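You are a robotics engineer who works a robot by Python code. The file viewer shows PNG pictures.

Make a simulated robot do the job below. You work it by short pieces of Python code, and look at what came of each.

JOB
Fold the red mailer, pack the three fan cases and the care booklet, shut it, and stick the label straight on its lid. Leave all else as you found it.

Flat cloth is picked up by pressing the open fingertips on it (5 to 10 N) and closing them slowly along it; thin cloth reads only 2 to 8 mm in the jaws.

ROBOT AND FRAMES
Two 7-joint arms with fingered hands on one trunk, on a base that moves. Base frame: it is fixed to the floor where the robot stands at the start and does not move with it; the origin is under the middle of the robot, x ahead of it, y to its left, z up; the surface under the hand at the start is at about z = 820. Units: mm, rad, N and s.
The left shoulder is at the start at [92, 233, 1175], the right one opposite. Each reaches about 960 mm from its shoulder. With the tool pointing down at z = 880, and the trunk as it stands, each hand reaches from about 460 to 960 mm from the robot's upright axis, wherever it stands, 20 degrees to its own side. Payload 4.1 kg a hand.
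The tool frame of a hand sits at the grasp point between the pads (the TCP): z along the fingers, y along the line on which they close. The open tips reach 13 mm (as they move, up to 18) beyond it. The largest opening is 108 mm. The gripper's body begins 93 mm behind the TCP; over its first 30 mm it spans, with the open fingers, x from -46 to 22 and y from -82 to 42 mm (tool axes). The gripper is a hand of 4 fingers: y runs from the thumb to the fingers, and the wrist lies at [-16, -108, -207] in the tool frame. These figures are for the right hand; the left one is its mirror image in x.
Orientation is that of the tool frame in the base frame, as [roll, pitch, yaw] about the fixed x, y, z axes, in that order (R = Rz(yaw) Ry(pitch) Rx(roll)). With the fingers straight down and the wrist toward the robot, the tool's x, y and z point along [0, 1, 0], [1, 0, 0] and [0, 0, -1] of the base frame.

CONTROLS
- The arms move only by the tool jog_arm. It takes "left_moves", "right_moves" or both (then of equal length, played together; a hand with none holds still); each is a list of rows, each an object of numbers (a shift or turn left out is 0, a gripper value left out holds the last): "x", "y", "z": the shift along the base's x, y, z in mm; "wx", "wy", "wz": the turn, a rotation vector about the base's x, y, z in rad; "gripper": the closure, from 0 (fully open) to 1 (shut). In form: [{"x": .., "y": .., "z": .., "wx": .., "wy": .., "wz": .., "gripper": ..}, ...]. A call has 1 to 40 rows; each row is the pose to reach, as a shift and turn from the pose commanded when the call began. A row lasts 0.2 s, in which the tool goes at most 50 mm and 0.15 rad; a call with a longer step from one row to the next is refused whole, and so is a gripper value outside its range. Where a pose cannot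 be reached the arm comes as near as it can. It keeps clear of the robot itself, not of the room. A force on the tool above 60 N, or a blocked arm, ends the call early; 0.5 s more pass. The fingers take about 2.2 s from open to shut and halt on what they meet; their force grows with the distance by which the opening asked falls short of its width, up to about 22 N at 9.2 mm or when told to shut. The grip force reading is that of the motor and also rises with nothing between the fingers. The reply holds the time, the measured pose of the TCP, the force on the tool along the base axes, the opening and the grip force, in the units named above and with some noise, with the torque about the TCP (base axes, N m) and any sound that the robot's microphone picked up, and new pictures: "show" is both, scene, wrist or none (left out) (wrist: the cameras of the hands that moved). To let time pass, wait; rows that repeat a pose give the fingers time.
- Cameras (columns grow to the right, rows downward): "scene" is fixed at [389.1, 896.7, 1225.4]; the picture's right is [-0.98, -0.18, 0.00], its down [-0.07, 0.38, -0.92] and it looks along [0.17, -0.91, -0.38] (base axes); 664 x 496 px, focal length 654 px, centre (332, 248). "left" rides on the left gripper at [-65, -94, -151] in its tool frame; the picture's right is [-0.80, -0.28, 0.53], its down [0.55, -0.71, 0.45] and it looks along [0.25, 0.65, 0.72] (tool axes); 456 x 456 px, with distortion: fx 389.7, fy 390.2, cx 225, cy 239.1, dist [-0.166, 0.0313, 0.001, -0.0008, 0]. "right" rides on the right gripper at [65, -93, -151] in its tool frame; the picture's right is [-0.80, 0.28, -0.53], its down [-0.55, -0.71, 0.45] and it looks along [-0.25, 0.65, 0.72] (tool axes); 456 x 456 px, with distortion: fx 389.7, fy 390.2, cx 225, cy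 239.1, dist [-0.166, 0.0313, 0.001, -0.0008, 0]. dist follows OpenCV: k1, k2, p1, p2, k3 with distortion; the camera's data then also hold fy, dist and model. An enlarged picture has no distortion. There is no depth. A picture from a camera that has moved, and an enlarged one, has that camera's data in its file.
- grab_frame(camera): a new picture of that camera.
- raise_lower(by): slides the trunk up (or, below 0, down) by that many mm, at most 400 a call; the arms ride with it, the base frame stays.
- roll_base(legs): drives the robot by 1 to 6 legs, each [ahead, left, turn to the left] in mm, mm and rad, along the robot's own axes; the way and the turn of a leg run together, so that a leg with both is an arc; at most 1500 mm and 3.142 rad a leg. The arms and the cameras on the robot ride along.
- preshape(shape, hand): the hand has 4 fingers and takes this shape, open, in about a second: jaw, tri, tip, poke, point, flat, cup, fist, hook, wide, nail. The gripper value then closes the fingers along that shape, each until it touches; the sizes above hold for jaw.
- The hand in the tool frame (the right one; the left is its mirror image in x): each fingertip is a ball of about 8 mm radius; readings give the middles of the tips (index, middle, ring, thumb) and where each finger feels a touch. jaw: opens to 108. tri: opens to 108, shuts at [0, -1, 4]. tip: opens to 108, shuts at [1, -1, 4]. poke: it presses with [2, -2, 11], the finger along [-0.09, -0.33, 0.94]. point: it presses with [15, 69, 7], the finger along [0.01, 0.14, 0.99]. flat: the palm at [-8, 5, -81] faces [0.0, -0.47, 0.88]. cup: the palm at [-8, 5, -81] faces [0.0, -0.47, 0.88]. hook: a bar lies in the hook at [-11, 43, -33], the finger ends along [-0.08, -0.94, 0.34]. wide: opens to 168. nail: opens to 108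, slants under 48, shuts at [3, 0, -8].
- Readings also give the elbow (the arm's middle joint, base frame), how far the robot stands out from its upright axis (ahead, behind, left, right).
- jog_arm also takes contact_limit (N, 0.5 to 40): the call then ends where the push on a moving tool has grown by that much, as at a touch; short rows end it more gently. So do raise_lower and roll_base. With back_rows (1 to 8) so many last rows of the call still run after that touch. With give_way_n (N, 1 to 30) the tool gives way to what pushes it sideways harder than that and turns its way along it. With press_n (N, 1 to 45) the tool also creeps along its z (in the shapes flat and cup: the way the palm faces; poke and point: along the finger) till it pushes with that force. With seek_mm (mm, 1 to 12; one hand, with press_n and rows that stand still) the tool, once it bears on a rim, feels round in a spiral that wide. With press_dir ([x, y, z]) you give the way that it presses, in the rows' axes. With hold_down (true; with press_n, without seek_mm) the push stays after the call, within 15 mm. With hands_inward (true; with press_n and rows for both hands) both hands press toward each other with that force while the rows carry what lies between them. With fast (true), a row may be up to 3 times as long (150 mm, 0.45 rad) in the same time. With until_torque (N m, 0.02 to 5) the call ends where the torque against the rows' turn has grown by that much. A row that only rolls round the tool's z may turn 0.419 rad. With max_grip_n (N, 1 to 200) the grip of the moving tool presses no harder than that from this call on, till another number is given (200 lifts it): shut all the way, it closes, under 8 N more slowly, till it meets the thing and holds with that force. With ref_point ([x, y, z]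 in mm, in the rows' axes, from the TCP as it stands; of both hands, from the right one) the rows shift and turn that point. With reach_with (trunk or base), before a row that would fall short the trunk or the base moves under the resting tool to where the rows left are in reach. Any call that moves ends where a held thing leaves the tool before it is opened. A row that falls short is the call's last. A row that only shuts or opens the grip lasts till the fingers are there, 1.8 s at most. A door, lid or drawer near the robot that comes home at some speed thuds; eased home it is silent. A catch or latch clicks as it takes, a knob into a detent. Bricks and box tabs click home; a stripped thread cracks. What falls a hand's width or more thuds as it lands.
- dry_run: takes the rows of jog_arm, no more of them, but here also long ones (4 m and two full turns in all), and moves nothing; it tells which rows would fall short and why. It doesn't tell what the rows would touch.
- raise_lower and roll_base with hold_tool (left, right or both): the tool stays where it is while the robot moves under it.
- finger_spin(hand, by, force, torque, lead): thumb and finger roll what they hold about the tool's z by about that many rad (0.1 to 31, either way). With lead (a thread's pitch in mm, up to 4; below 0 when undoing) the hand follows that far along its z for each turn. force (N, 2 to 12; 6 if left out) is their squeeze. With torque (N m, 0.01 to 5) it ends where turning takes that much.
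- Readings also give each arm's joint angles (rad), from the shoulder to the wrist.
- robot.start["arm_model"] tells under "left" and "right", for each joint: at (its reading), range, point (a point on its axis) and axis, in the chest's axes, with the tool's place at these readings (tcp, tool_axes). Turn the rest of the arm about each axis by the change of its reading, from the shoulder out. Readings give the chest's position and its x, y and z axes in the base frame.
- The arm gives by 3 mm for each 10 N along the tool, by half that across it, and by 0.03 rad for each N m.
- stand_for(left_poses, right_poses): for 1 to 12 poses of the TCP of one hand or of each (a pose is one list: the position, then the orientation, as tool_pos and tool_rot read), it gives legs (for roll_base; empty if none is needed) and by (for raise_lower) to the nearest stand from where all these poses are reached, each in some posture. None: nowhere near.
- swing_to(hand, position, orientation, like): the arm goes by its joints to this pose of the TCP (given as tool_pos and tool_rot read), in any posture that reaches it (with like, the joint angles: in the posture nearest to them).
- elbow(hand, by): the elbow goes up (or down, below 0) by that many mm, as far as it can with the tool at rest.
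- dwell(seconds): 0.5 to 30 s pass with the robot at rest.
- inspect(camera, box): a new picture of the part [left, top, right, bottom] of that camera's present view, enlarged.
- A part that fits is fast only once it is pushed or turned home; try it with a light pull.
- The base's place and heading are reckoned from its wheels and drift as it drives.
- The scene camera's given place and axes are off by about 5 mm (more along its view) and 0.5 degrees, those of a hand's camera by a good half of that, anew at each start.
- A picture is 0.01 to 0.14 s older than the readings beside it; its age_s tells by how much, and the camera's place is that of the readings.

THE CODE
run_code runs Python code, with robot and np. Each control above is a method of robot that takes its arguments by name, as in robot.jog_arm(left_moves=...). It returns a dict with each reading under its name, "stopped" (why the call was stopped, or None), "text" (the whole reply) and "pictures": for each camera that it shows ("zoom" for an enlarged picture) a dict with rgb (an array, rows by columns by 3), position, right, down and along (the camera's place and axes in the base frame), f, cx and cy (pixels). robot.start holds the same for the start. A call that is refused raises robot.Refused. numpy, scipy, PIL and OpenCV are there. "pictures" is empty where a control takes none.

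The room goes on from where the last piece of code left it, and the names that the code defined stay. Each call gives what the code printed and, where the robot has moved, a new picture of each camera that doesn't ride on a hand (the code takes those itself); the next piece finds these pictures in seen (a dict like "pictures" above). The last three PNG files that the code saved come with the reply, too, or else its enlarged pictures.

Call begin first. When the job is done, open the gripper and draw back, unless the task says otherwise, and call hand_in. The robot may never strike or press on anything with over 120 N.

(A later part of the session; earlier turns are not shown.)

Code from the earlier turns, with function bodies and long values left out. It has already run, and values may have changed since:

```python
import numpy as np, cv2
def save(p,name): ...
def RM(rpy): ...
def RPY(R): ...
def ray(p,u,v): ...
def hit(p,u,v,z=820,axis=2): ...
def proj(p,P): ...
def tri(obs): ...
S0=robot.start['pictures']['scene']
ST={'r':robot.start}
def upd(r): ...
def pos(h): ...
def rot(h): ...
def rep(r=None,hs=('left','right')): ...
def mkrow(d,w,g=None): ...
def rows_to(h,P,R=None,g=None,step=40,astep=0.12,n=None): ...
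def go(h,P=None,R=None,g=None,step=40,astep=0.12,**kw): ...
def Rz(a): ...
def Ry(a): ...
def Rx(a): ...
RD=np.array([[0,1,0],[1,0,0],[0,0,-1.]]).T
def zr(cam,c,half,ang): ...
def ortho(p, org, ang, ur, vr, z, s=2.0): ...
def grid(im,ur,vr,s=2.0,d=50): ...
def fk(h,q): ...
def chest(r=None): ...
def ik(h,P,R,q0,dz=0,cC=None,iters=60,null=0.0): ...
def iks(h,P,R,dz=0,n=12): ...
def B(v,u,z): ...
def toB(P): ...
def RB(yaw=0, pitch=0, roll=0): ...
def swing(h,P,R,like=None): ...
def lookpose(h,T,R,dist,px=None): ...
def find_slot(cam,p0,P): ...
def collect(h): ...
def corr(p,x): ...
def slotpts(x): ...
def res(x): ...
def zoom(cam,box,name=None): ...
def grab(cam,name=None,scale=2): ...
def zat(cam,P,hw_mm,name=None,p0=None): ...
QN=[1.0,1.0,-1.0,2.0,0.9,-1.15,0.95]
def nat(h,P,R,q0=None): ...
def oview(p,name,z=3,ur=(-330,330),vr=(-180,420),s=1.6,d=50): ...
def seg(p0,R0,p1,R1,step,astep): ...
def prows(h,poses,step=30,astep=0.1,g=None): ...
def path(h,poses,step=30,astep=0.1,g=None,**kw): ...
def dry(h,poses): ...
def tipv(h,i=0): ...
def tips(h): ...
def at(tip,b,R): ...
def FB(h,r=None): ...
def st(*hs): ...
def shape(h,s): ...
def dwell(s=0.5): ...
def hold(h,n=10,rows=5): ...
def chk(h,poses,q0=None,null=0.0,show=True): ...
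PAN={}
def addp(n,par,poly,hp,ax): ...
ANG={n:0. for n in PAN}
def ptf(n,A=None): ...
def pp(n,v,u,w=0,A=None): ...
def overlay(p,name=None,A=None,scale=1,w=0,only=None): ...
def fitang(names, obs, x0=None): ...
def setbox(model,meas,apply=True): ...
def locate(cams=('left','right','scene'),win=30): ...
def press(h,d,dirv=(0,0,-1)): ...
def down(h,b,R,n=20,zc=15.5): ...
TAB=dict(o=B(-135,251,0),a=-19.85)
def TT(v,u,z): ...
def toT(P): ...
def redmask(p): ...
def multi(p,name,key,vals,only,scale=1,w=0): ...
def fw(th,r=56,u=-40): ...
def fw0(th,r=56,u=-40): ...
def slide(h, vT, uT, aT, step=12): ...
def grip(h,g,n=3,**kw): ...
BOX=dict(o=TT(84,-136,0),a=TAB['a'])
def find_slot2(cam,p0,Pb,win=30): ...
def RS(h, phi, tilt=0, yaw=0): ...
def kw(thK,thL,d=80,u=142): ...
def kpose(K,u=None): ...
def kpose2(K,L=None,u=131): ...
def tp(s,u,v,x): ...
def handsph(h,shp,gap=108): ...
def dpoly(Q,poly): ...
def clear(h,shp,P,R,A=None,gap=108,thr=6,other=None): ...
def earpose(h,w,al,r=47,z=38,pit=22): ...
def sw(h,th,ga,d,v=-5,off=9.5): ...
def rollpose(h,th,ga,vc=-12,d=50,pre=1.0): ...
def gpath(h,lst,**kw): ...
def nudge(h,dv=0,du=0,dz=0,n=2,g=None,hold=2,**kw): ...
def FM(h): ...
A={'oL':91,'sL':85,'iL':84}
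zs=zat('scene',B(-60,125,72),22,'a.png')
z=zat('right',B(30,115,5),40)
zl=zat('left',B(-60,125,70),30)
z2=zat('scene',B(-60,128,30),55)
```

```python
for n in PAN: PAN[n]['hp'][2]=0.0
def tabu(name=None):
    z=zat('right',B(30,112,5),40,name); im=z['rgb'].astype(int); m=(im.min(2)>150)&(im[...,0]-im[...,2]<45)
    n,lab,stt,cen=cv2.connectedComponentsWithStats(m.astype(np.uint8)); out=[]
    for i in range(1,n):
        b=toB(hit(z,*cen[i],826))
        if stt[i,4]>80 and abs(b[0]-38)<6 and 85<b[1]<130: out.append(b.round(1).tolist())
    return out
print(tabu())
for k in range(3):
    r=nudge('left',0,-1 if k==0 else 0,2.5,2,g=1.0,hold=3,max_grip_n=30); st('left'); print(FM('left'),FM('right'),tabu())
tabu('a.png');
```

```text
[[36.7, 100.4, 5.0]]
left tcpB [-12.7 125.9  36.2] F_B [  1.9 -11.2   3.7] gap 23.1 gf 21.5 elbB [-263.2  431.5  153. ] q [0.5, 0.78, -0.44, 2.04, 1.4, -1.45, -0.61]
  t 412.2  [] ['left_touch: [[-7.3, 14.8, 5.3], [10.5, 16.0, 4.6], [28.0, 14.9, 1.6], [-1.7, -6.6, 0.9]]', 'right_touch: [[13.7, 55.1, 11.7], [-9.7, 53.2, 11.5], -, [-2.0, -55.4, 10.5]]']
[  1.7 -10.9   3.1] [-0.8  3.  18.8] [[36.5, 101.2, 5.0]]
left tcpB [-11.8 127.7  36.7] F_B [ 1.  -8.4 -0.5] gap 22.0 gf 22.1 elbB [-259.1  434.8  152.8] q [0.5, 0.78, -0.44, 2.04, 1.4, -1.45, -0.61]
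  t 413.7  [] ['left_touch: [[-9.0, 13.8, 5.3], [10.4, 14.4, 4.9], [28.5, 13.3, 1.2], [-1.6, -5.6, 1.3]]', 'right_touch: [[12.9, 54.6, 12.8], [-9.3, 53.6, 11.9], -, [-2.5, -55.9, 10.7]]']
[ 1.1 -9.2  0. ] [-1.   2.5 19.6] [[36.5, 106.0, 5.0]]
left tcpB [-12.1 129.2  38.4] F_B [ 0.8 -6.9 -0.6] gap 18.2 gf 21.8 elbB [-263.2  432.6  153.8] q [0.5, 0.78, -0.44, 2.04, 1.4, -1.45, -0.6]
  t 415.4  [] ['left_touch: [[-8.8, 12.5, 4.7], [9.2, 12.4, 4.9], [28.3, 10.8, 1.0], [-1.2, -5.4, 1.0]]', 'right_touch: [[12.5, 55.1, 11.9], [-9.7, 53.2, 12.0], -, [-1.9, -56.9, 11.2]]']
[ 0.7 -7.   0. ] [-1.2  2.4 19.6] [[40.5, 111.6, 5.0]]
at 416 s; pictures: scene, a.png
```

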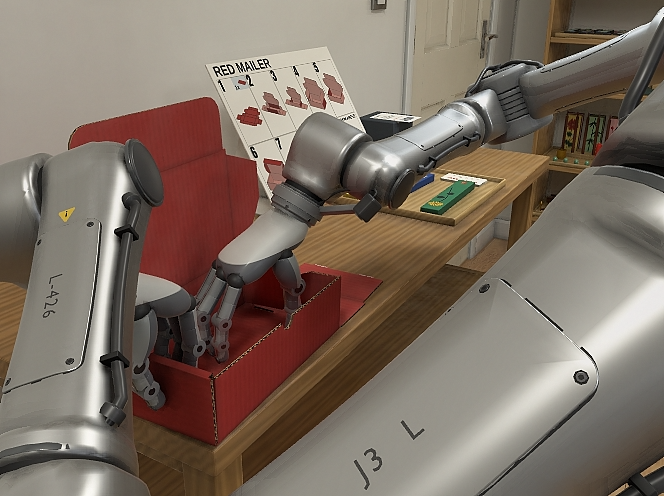

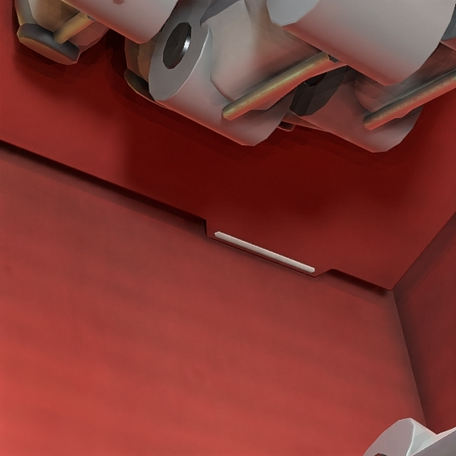

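```python
for k in range(3):
    r=nudge('left',0,0.7,1.5,2,g=1.0,hold=4,max_grip_n=30); st('left'); print(FM('left'),FM('right'),tabu())
    if 'click' in r['text']: break
tabu('a.png');
```

```text
left tcpB [-11.7 130.6  38.2] F_B [-0.2 -3.  -1. ] gap 10.4 gf 22.3 elbB [-263.7  437.   154.5] q [0.5, 0.79, -0.44, 2.04, 1.4, -1.46, -0.6]
  t 417.3  [] ['left_touch: [[-7.6, 7.1, 3.3], [9.1, 6.8, 4.2], [27.0, 6.8, -0.3], [0.2, -2.2, 1.0]]', 'right_touch: [[12.3, 53.9, 12.3], [-10.3, 53.1, 12.3], -, [-2.3, -56.7, 10.7]]']
[-0.  -3.2 -1.3] [-1.4  1.7 20. ] []
left tcpB [-11.3 131.5  39.8] F_B [ 1.  -5.4 -2.4] gap 9.6 gf 21.8 elbB [-262.2  437.5  156.6] q [0.5, 0.79, -0.44, 2.04, 1.4, -1.46, -0.6]
  t 419.0  [] ['left_touch: [[-9.2, 7.8, 4.5], [9.0, 7.9, 4.9], [26.7, 8.1, 0.3], [-1.3, -2.2, 1.1]]', 'right_touch: [[13.5, 54.7, 12.4], [-10.4, 52.9, 11.7], -, [-2.2, -56.9, 11.1]]']
[ 0.8 -5.4 -2.5] [-1.3  2.4 20.9] []
left tcpB [-10.7 130.8  41.1] F_B [ 0.2 -8.  -4.4] gap 9.6 gf 21.9 elbB [-260.9  436.   153.4] q [0.5, 0.79, -0.44, 2.04, 1.41, -1.46, -0.6]
  t 420.7  [] ['left_touch: [[-9.0, 8.5, 4.0], [8.4, 8.0, 4.0], [27.4, 7.7, -0.8], [-1.0, -2.0, 0.7]]', 'right_touch: [[13.3, 54.9, 12.0], [-9.8, 52.7, 12.3], -, [-1.3, -55.7, 11.6]]']
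[ 0.9 -8.3 -3.5] [-1.7  2.8 21.6] [[43.9, 124.1, 5.0]]
at 421 s; pictures: scene, a.png
```

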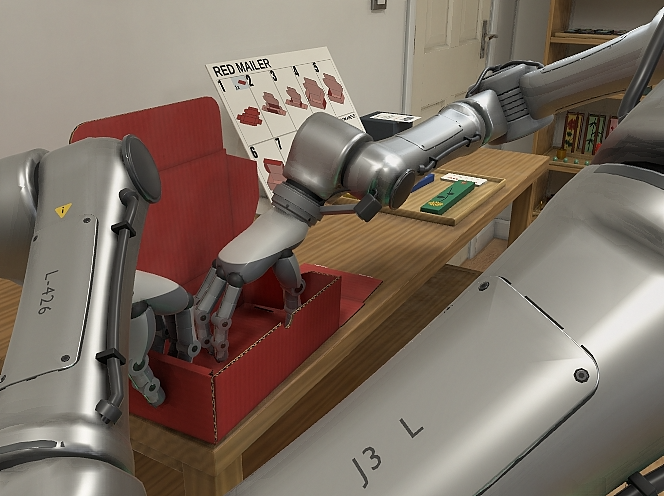

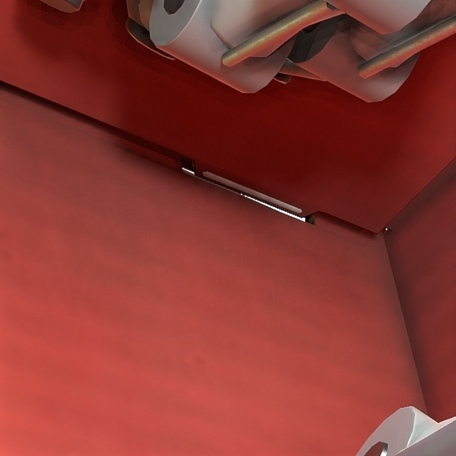

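```python
r=nudge('left',0,-2,-4,3,g=1.0,hold=3); st('left'); print(FM('left'),FM('right'))
z=zat('right',B(35,122,5),25,'a.png')
r=nudge('left',0,0,-4.5,3,g=1.0,hold=3); st('left'); print(FM('left'),FM('right'))
z=zat('right',B(35,122,5),25,'b.png')
print(r['text'])
```

```text
left tcpB [-11.7 131.8  38.8] F_B [-0.2 -2.5  0.5] gap 9.2 gf 22.2 elbB [-259.6  440.   157.7] q [0.5, 0.79, -0.44, 2.04, 1.4, -1.45, -0.6]
  t 422.4  [] ['left_touch: [[-8.2, 7.4, 3.8], [9.1, 6.7, 4.0], [27.4, 6.9, 0.7], [-2.0, -1.8, 2.3]]', 'right_touch: [[13.1, 54.4, 11.7], [-10.3, 53.3, 12.6], -, [-1.4, -56.2, 10.7]]']
[-0.3 -2.6 -0.3] [-0.7  2.5 20. ]
left tcpB [-10.3 131.3  37.1] F_B [-0.8 -3.6  3.3] gap 9.3 gf 22.4 elbB [-265.2  437.   152.7] q [0.5, 0.79, -0.44, 2.04, 1.4, -1.45, -0.61]
  t 424.1  [] ['left_touch: [[-8.2, 7.5, 3.7], [8.6, 6.2, 3.9], [26.2, 7.6, -0.7], [-1.6, -1.9, 1.1]]', 'right_touch: [-, [-9.8, 52.5, 12.1], -, [-2.3, -55.9, 10.4]]']
[-0.9 -3.7  3.5] [ 0.1  3.  19.4]
clock: 424.1
left_tool_pos: [646.9, 416.1, 858.1]
left_tool_rot: [-3.134, 0.0, -0.297]
left_wrist_force: [-1.8, -3.2, 3.3]
left_mean force: [-1.93, -3.23, 3.45]
left_torque: [-0.03, 0.0, -0.07]
left_finger_gap: 9.3
left_finger_force: 22.4
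left_shape: jaw
left_fingertips: [[-7.3, 11.8, 4.1], [8.5, 11.4, 3.7], [27.2, 13.1, -1.4], [-1.3, -8.7, 0.4]]
left_touch: [[-8.2, 7.5, 3.7], [8.6, 6.2, 3.9], [26.2, 7.6, -0.7], [-1.6, -1.9, 1.1]]
left_joint angles: [0.499, 0.789, -0.44, 2.035, 1.403, -1.45, -0.609]
left_elbow: [492.8, 783.1, 973.7]
right_tool_pos: [599.6, 255.3, 835.0]
right_tool_rot: [3.134, 0.007, 2.354]
right_wrist_force: [0.9, 3.1, 19.6]
right_mean force: [0.96, 2.84, 19.42]
right_torque: [-0.16, -0.04, 0.0]
right_finger_gap: 86.2
right_finger_force: 0.2
right_shape: jaw
right_fingertips: [[9.3, 50.3, 5.1], [-10.2, 54.0, 4.0], [-28.0, 52.3, 0.2], [-5.6, -50.2, 2.6]]
right_touch: [-, [-9.8, 52.5, 12.1], -, [-2.3, -55.9, 10.4]]
right_joint angles: [1.007, 0.682, -1.321, 2.005, 0.827, -0.895, 0.473]
right_elbow: [310.3, -94.9, 1060.6]
left joints allow a turn about the tool's z of: [2.967, -2.443]
trunk travel left (down, up): [-706.0, 234.0]
robot x, y, heading: [71.0, 420.2, -0.358]
stands out: [615.0, 289.0, 568.0, 466.0]
chest position: [75.5, 419.8, 1198.5]
chest axes: [[0.938, -0.3465, -0.0018], [0.3465, 0.938, -0.0004], [0.0018, -0.0003, 1.0]]
at 424 s; pictures: scene, a.png, b.png
```

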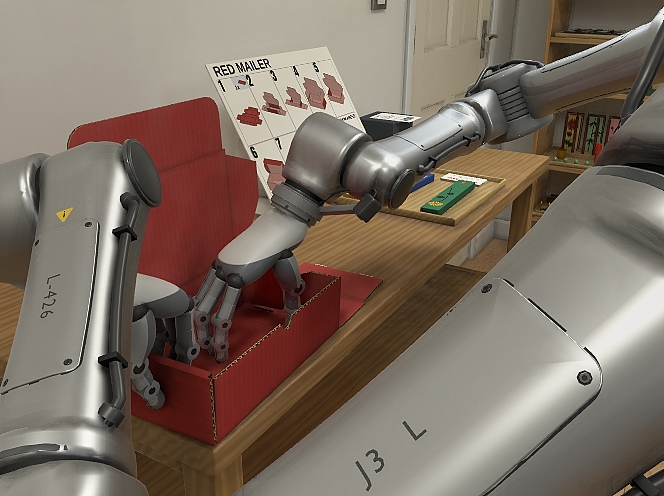

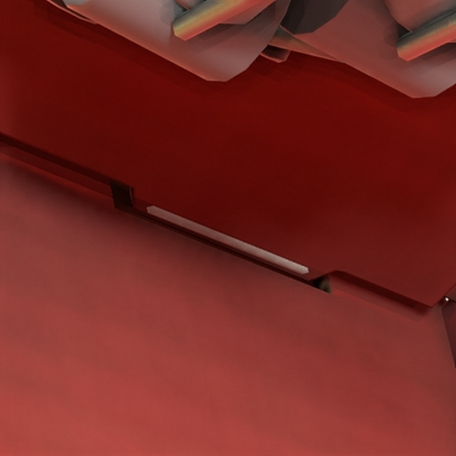

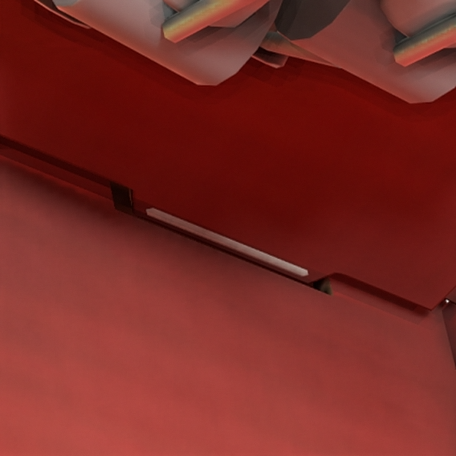

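```python
r=nudge('left',0,-1,-3,3,g=1.0,hold=5,max_grip_n=10); st('left'); print(FM('left'),FM('right'))
z=zat('right',B(35,122,5),25,'a.png')
r=nudge('left',0,0,-2,3,g=1.0,hold=5,max_grip_n=6); st('left'); print(FM('left'),FM('right'))
z=zat('right',B(35,122,5),25,'b.png')
zs=zat('scene',B(-60,127,72),22,'c.png')
```

```text
left tcpB [-11.3 130.3  36.9] F_B [-1.  -1.4  6.4] gap 9.8 gf 9.5 elbB [-262.9  433.9  154.1] q [0.5, 0.78, -0.44, 2.04, 1.4, -1.45, -0.61]
  t 426.2  ['heard: click, click'] ['left_touch: [[-9.2, 5.6, 3.8], [9.6, 6.2, 4.4], [27.2, 6.2, 0.7], [-1.0, -2.7, 1.2]]', 'right_touch: [[13.0, 54.8, 12.0], [-10.5, 53.0, 12.5], -, [-2.2, -56.0, 11.8]]']
[-1.1 -1.4  6.5] [ 0.6  2.4 18.9]
left tcpB [-11.2 129.6  32.7] F_B [ 0.7 -1.3  4.1] gap 9.8 gf 5.6 elbB [-263.3  433.2  153.2] q [0.5, 0.78, -0.45, 2.03, 1.39, -1.44, -0.61]
  t 428.3  [] ['left_touch: [[-8.6, 6.2, 3.5], [10.3, 6.4, 3.8], -, [-1.1, -2.6, 2.3]]', 'right_touch: [[13.0, 54.9, 11.4], [-9.6, 52.3, 11.6], -, [-1.9, -56.1, 11.1]]']
[ 0.6 -1.8  4.6] [ 0.   2.5 19.3]
at 428 s; pictures: scene, a.png, b.png, c.png
```

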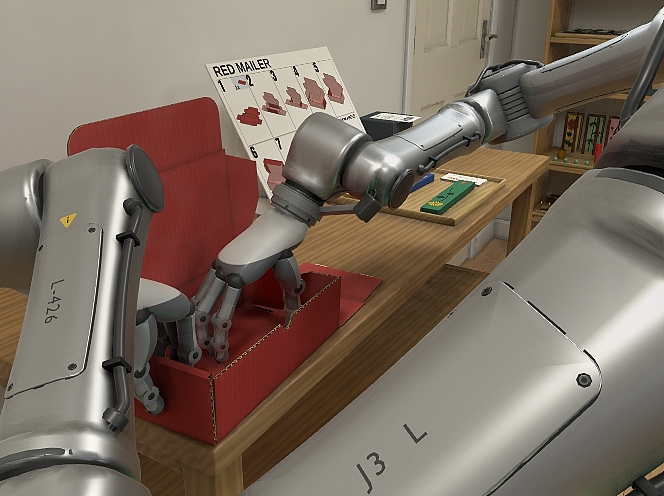

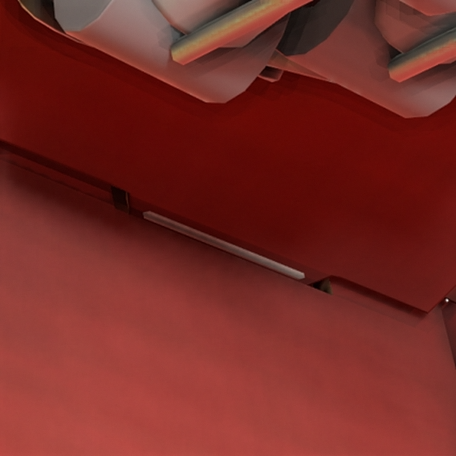

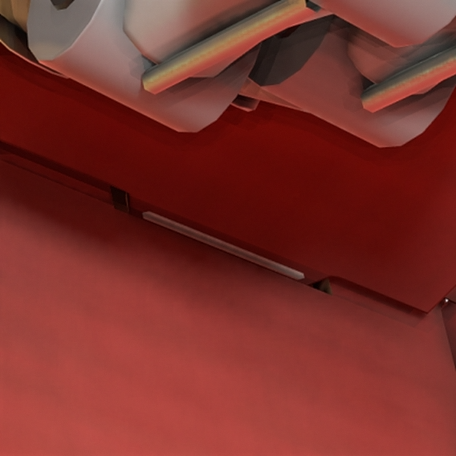

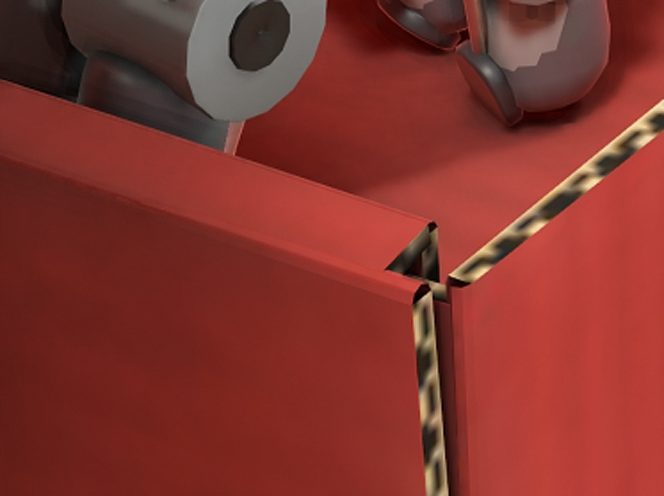

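```python
r=grip('left',0.6,3); st('left')
ANG.update(oL=90,sL=80,iL=100)
r=nudge('left',0,0,65,4,hold=0); 
z=zat('right',B(35,122,5),25,'a.png')
r=grip('left',0.0,3); 
# three fingertips in a row on the top strip
R=RB(-90,-8); Tm=tipv('left',1)
P,_=at(Tm,(0,127,100),R); print(clear('left','jaw',at(Tm,(0,127,86),R)[0],R,gap=108))
r=path('left',[(P,R)],step=15); print(tips('left'))
r=path('left',[at(Tm,(0,127,80),R)],step=2,contact_limit=3); print(tips('left'))
r=nudge('left',0,0,-4,3,hold=3); print(FM('left'),tips('left')); st('left')
z=zat('right',B(35,122,5),25,'b.png')
r=nudge('left',0,0,30,3,hold=0)
z=zat('right',B(35,122,5),25,'c.png')
```

```text
left tcpB [ -9.9 131.   33. ] F_B [ 0.2 -0.3  1. ] gap 42.0 gf 0.0 elbB [-262.4  433.9  155.2] q [0.5, 0.78, -0.45, 2.03, 1.4, -1.45, -0.61]
  t 431.3  ['heard: click, click'] ['right_touch: [[13.6, 55.5, 11.8], [-10.2, 52.6, 12.0], -, [-2.2, -55.6, 11.5]]']
oL:m2=3 oL:i2=3 sL:m2=1 sL:i2=1 sL:r2=4 iL:m2=2 iL:i2=3 iL:r2=6
[[-14.8 129.9  98.5]
 [  1.6 126.1  99.5]
 [ 19.9 126.1 103.6]
 [ -0.2 248.6 118.4]]
[[-17.4 131.7  83.9]
 [  0.8 129.7  85.7]
 [ 17.3 127.8  89.1]
 [ -3.  250.1 105.3]]
[-0.8  0.5  6.9] [[-15.3 131.1  82.6]
 [  2.3 128.3  83.6]
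 [ 19.4 127.4  87.9]
 [ -1.1 249.9 102.4]]
left tcpB [ -7.5 188.9  96. ] F_B [-0.5  0.8  6.3] gap 105.0 gf 0.1 elbB [-251.5  469.8  208.1] q [0.58, 0.93, -0.39, 2.08, 1.5, -1.57, -0.55]
  t 439.4  [] ['left_touch: [-, [11.4, 64.4, 13.4], -, -]', 'right_touch: [-, [-11.2, 50.3, 13.7], -, -]']
at 440 s; pictures: scene, a.png, b.png, c.png
```

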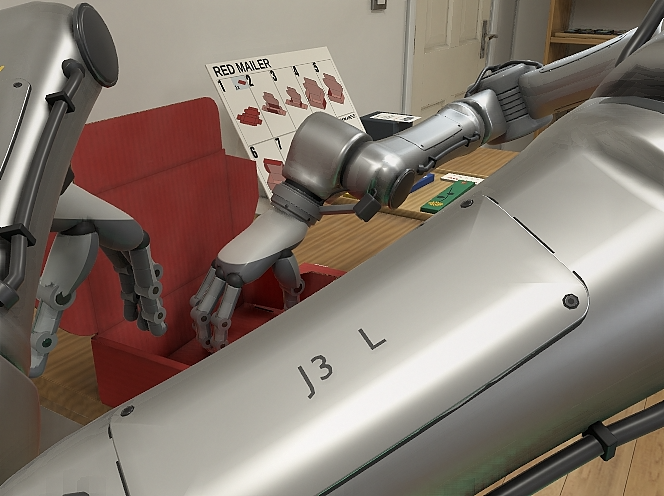

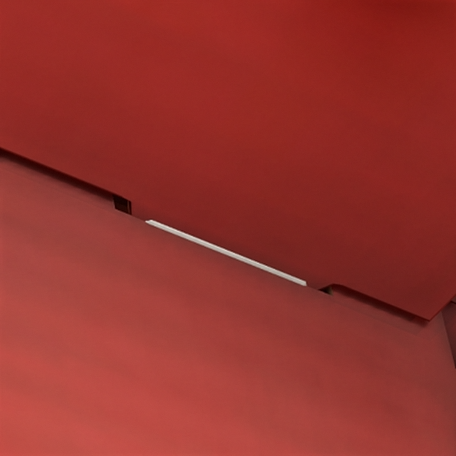

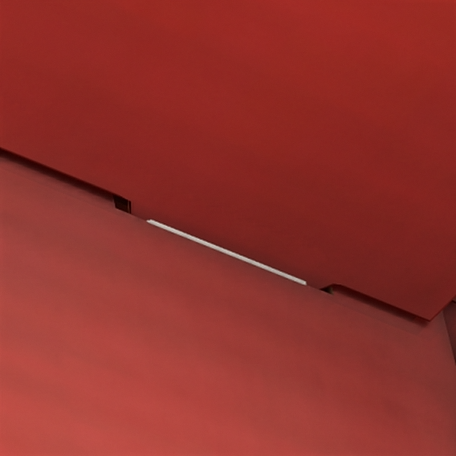

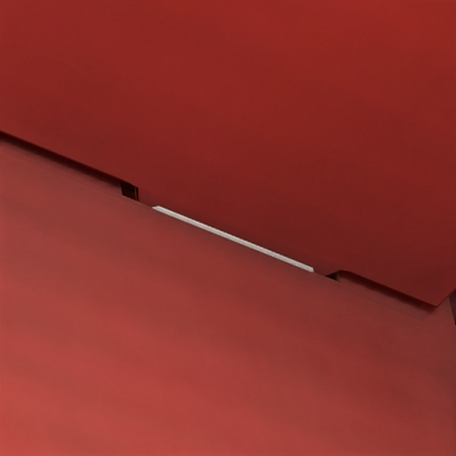

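```python
r=go('left',pos('left')+[0,0,40]); 
R=RB(-50,5); r=go('left',lookpose('left',B(0,120,40),R,360),R); st('left')
ANG.update(oL=90,sL=85,iL=95)
overlay(grab('left'),'a.png',None,2); overlay(grab('right'),'b.png',None,2); zat('scene',B(0,125,40),95,'c.png');
```

```text
left tcpB [-37.8 261.7 166. ] F_B [ 0.1  0.1 -0.4] gap 105.0 gf 0.0 elbB [-369.8  535.   214.1] q [0.19, 1.09, 0.05, 2.35, 1.38, -1.34, 0.01]
  t 442.9  [] ['right_touch: [-, [-10.4, 50.4, 13.5], -, -]']
at 443 s; pictures: scene, a.png, b.png, c.png
```

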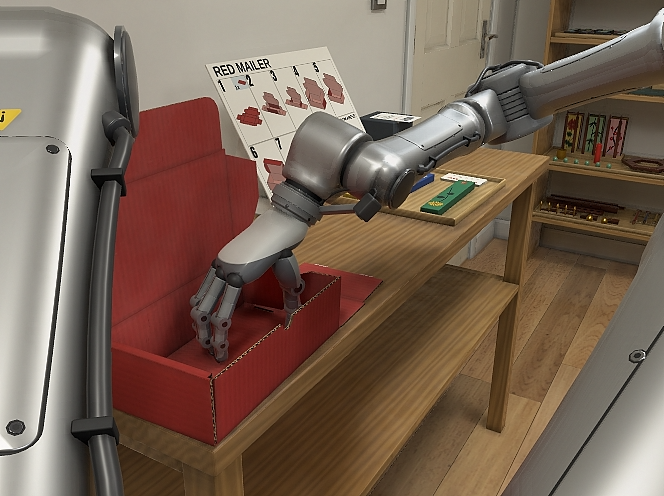

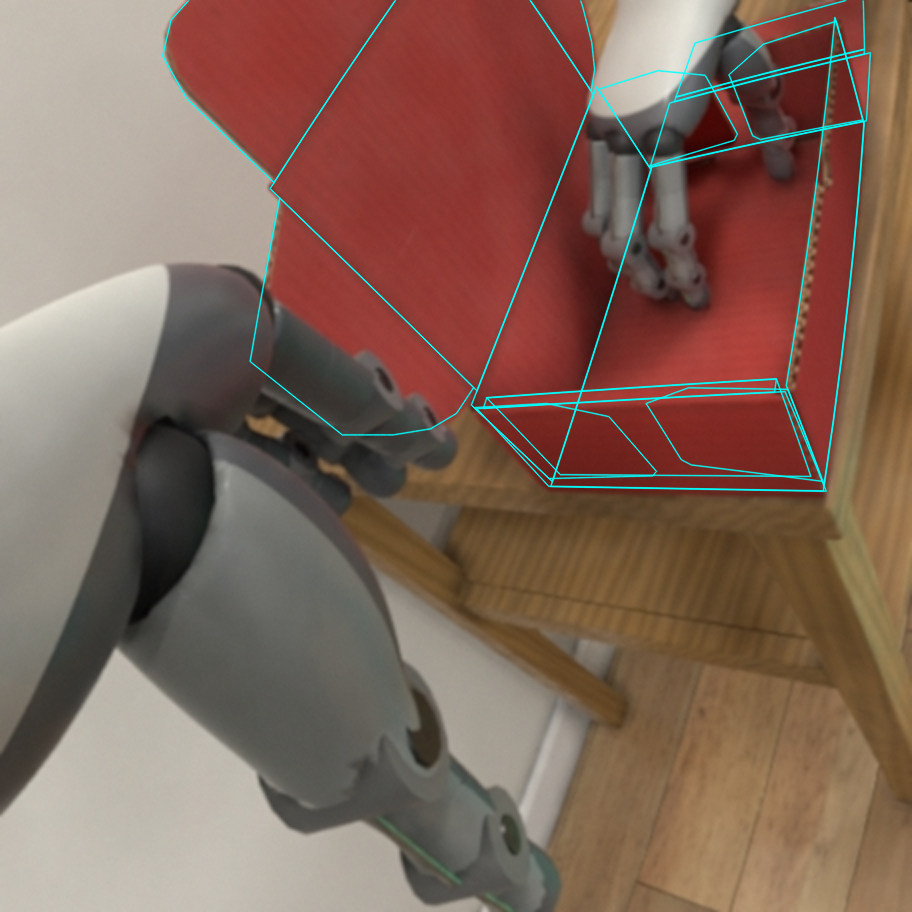

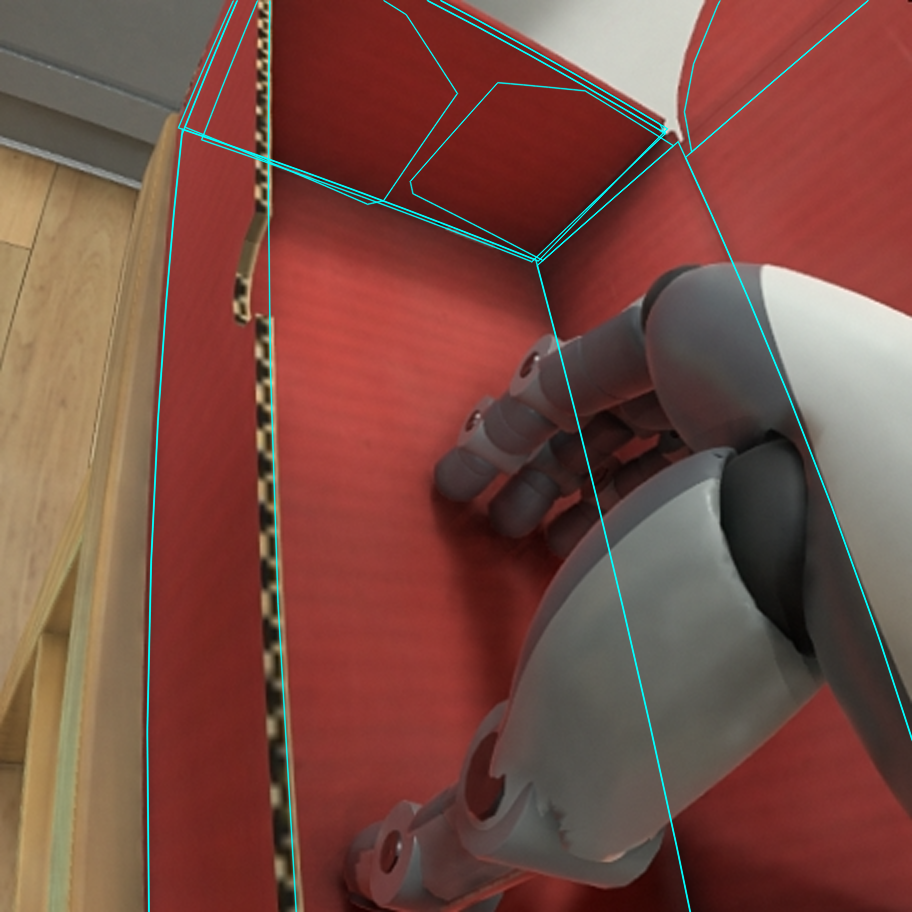

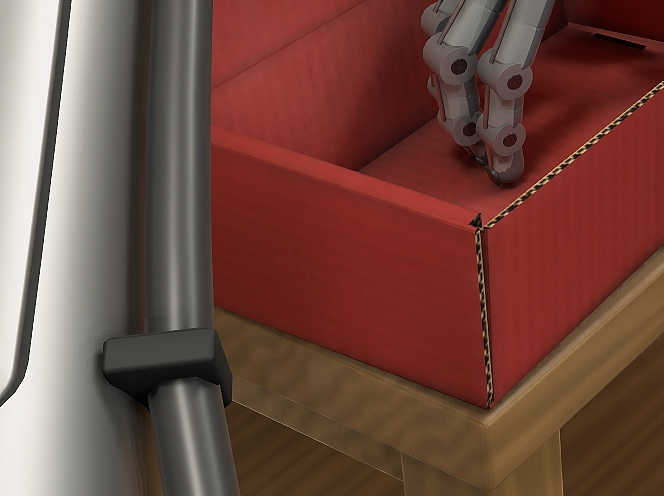

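```python
r=go('right',pos('right')+[0,0,25],step=10); r=go('right',B(-15,-45,140),step=30)
r=go('right',B(-90,-330,220),RB(50,0)); st('right')
R=RB(0,0); r=grip('left',0.55); r=nat('left',B(-72,35,150),R); st('left')
r=go('left',B(-72,35,42),R,step=15)
r=grip('left',1.0,3,max_grip_n=8); st('left')
slide('left',98,-215,-13); st('left')
r=grip('left',0.6); r=go('left',pos('left')+[0,0,110],step=25)
R=RB(-45,-5); r=go('left',lookpose('left',B(0,-60,3),R,450),R); st('left')
locate()
print('box in table frame',toT(BOX['o']),BOX['a']-TAB['a'])
overlay(grab('right'),'a.png',None,2);overlay(grab('left'),'b.png',None,2);
```

```text
right tcpB [ -91.  -331.9  218.9] F_B [ 0.5  0.5 -0.3] gap 87.8 gf 0.0 elbB [-412.2 -641.4  464.2] q [1.01, 1.69, -0.96, 2.45, 1.63, -0.79, 0.13]
  t 447.7  [] []
ik err 40.72179862744571
left tcpB [-72.   35.6 148.5] F_B [-0.3  1.2 -1. ] gap 48.5 gf 0.1 elbB [-118.4  332.1  528. ] q [1.8, 0.88, -1.7, 2.27, -2.12, 1.33, -1.18]
  t 456.2  [] []
left tcpB [-72.   34.5  42.5] F_B [ 1.8 -0.6  6. ] gap 0.4 gf 5.1 elbB [-89.7 308.9 442.4] q [1.59, 0.76, -1.79, 2.22, -2.39, 1.35, -1.08]
  t 461.9  [] ['left_touch: [[-6.7, 16.1, 14.6], [3.9, 2.0, 5.0], -, [-2.9, -1.6, 5.4]]']
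[1.59, 1.88, 6.84] None
left tcpB [-72.1  34.8  45.4] F_B [0.3 2.1 6. ] gap 0.4 gf 4.9 elbB [-189.4  320.7  448.1] q [1.63, 0.68, -1.78, 2.08, -2.38, 1.13, -1.32]
  t 463.9  [] ['left_touch: [[-9.6, 9.7, 12.5], -, -, [0.2, -1.1, 6.1]]']
left tcpB [-68.8  95.2 230.4] F_B [-0.4 -0.  -0.1] gap 41.0 gf 0.1 elbB [-302.2  448.8  444.2] q [1.42, 1.11, -1.2, 1.93, -1.52, 1.03, -3.01]
  t 471.3  [] []
too few
box in table frame [  98. -215.    0.] -13.0
at 471 s; pictures: scene, a.png, b.png
```

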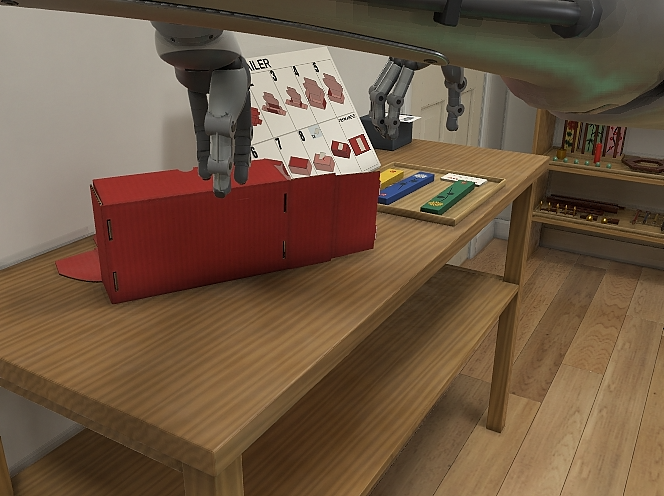

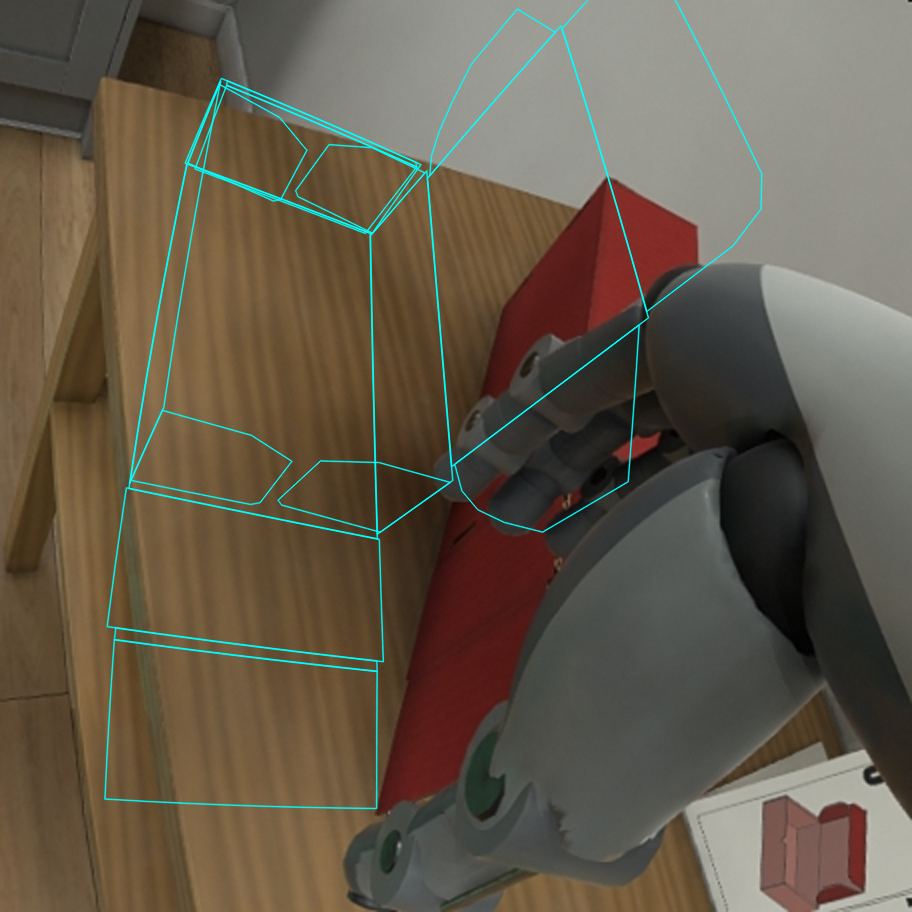

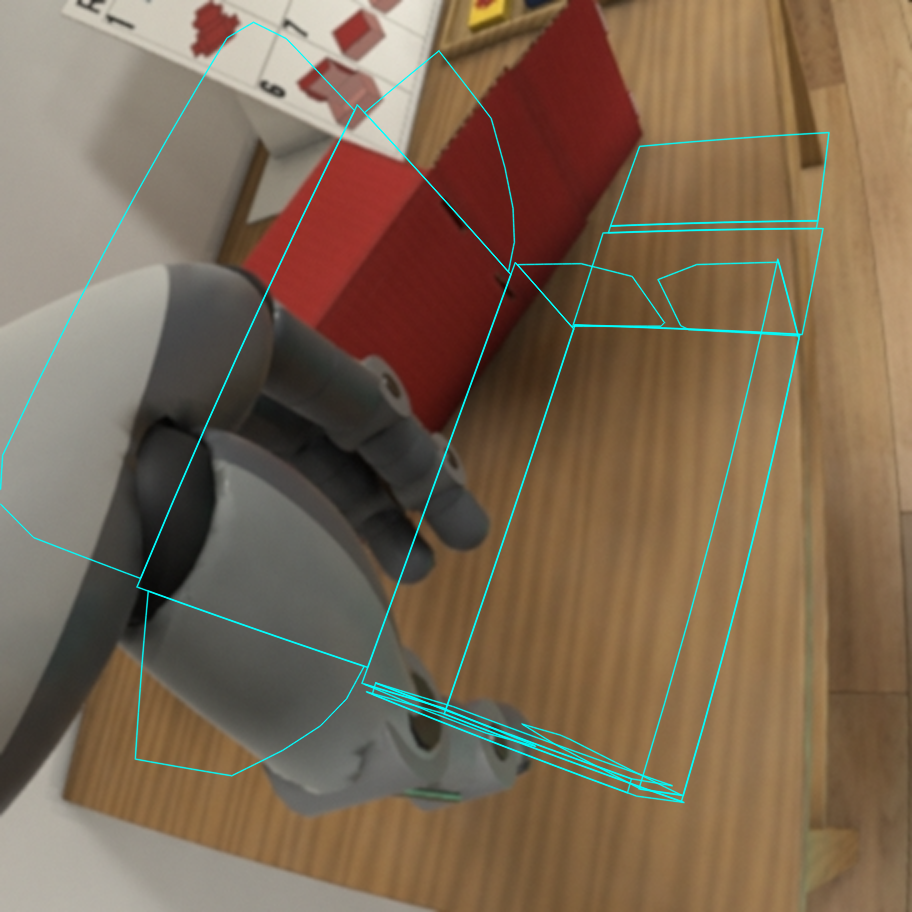

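```python
ps=grab('scene'); zs=zoom('scene',[30,130,400,330],'a.png')
d=np.abs(ps['rgb'].astype(int)-S0['rgb'].astype(int)).sum(2)
zoom('scene',[195,40,525,235],'b.png')
r=go('right',pos('right')+[0,0,90]); 
pr=grab('right','c.png')
for n,uv in dict(bl=(112,303),br=(374,248),sidecrease=(283,269)).items(): print(n,toT(hit(ps,*uv,821)))
```

```text
bl [ 315.8 -163.4    0. ]
br [ 102.6 -525.     0. ]
sidecrease [ 182.2 -377.3    0. ]
at 473 s; pictures: scene, a.png, b.png, c.png
```

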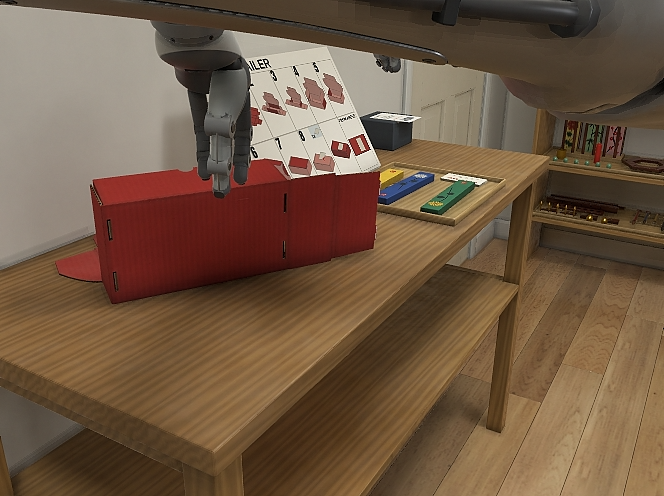

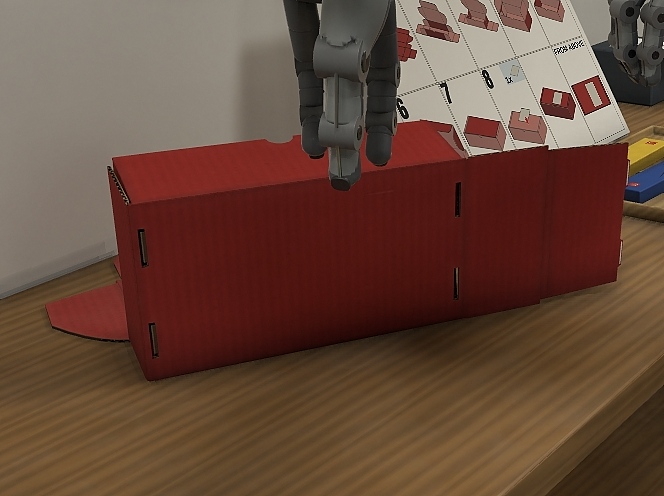

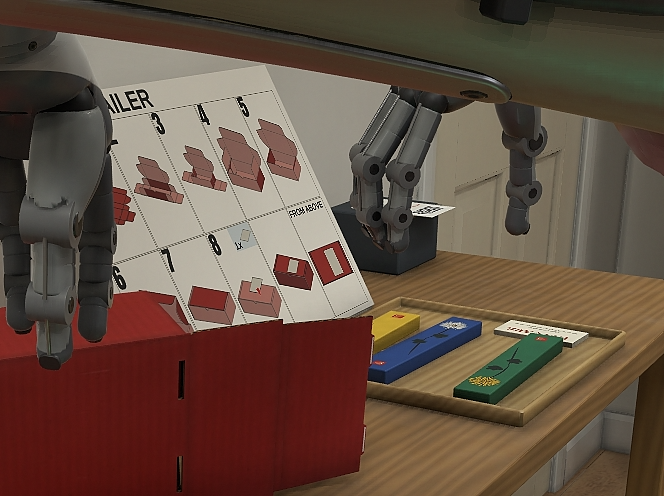

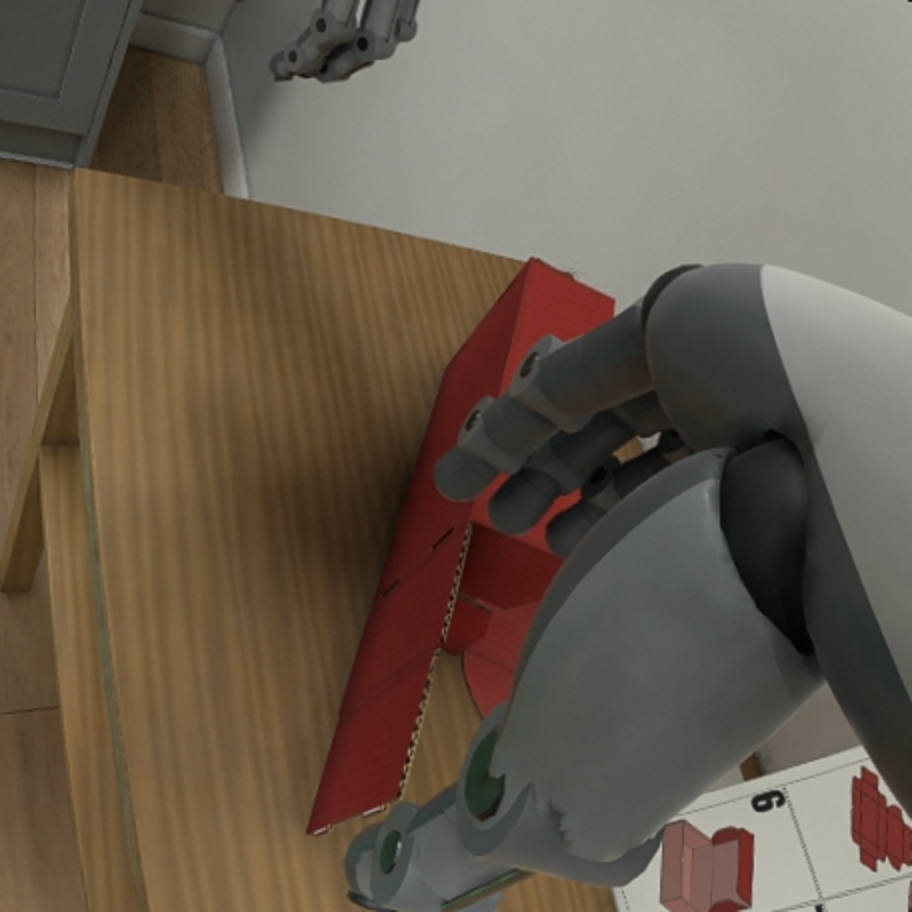

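```python
def RT(yaw=0,pitch=0,roll=0): return Rz(TAB['a']+yaw)@Ry(-pitch)@Rx(roll)@RD
def safeswing(h,P,R,q,maxd=1.0):
    q,e,m,pts=ik(h,P,R,q,null=0.0); d=np.abs(q-np.array(ST['r'][h+'_joint angles']))
    if e>2 or m<0.05 or d.max()>maxd: raise RuntimeError(f'swing refused: err {e:.1f} margin {m:.2f} change {d.round(2).tolist()}')
    return swing(h,P,R,q)
def nat(h,P,R,q0=None,maxd=1.0):
    q,e,m,pts=ik(h,P,R,q0 or QN,null=0.3); return safeswing(h,P,R,q,maxd)
r=go('left',TT(-20,180,330),RT(-50,0)); st('left')
P,R=TT(-40,260,300),RT(-40,0)
q,e,m,pts=ik('left',P,R,QN,null=.3); print(q,e,m,toT(pts[3]))
```

```text
left tcpB [-70.5 105.5 231.2] F_B [-0.8 -0.1 -0.6] gap 41.0 gf 0.0 elbB [-311.5  456.9  422.9] q [1.35, 1.12, -1.09, 1.94, -1.54, 1.09, -3.0]
  t 473.8  ['left hand out of reach, approached as far as the arm can: row 1 (row 1: joint 7 at its end (1 is at the shoulder); short by 28.0 mm and 0.0 rad)'] []
[ 1.2  2.2 -1.1  2.2  2.2 -0.9 -0.4] 0.04848196721866174 0.2708627154606966 [-450.2  387.1  544. ]
at 474 s; pictures: scene
```

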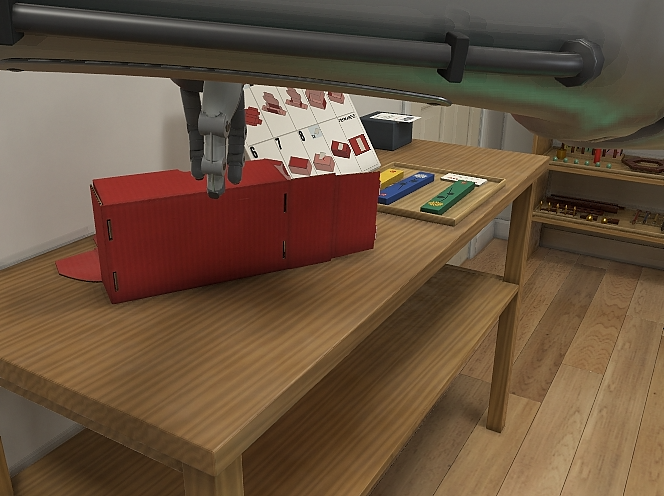

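```python
r=go('left',pos('left')+[0,0,30],RT(-10,0)); st('left')
ps_=[(TT(20,100,320),RT(15,0)),(TT(0,300,330),RT(30,0))]
chk('left',ps_); print(dry('left',ps_))
r=path('left',ps_); st('left'); print(toT(pos('left')))
```

```text
left tcpB [-70.2 104.5 261.5] F_B [0.1 0.6 0. ] gap 41.0 gf 0.1 elbB [-285.7  431.8  471.1] q [1.54, 1.07, -1.11, 2.13, -1.92, 1.44, -1.88]
  t 476.0  [] []
  [1.49, 1.58, -1.03, 2.2, -1.75, 1.5, -1.89] err 0.1 m 0.32 elb [-466.3  503.8  506.7] wr [-250.   252.8  526.9]
  [1.32, 2.01, -1.1, 2.0, -1.66, 1.26, -2.21] err 0.2 m 0.51 elb [-625.6  488.   524.5] wr [-301.5  417.7  537. ]
every row is in reach
left fingertips at the last pose, as now bent (base frame): [[717.0, 722.0, 1146.0], [714.0, 739.0, 1147.0], [712.0, 756.0, 1151.0], [657.0, 721.0, 1148.0]]
left tcpB [-209.2  479.   330.2] F_B [ 0.6  1.  -0.1] gap 41.0 gf 0.1 elbB [-626.9  487.1  526.8] q [1.3, 2.02, -1.08, 2.01, -1.66, 1.25, -2.2]
  t 479.9  [] []
[  1.9 298.7 330.2]
at 480 s; pictures: scene
```

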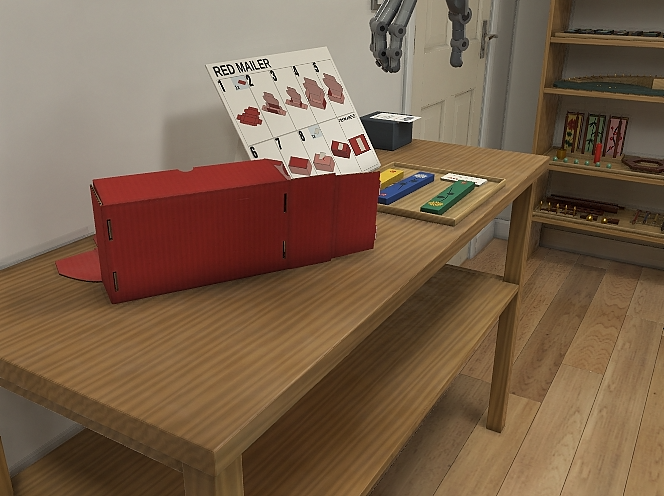

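```python
P,R=TT(30,300,310),RT(-15,0)
q,e,m,pts=ik('left',P,R,[1.2,1.9,-1.1,2.1,1.5,-1.1,0.6],null=.2); print(q,e,m,toT(pts[3]))
r=safeswing('left',P,R,q,maxd=4); st('left')
r=go('left',TT(60,60,300),RT(-55,0)); st('left')
ps=grab('scene'); pl=grab('left','a.png')
# lying frame: BOX frame such that the base would come down around the back crease
a_=hit(ps,112,303,821); b_=hit(ps,283,269,821)
z1=zoom('scene',[70,165,190,315],'b.png'); z2=zoom('scene',[250,150,400,285],'c.png')
```

```text
[ 1.2  2.  -1.1  2.2  1.8 -0.8  0.2] 0.020229875516868192 0.3408119962271936 [-409.2  400.9  529.5]
left tcpB [-182.5  486.4  310.6] F_B [ 0.2  0.1 -0.5] gap 41.0 gf 0.1 elbB [-635.2  479.3  530.7] q [1.14, 2.05, -1.08, 2.17, 1.8, -0.83, 0.23]
  t 484.6  [] []
left tcpB [-97.3 256.7 299. ] F_B [-0.6 -0.   0.2] gap 41.0 gf 0.1 elbB [-466.7  511.6  475.7] q [1.27, 1.57, -0.95, 2.27, 1.82, -0.99, 0.09]
  t 486.4  [] []
at 486 s; pictures: scene, a.png, b.png, c.png
```

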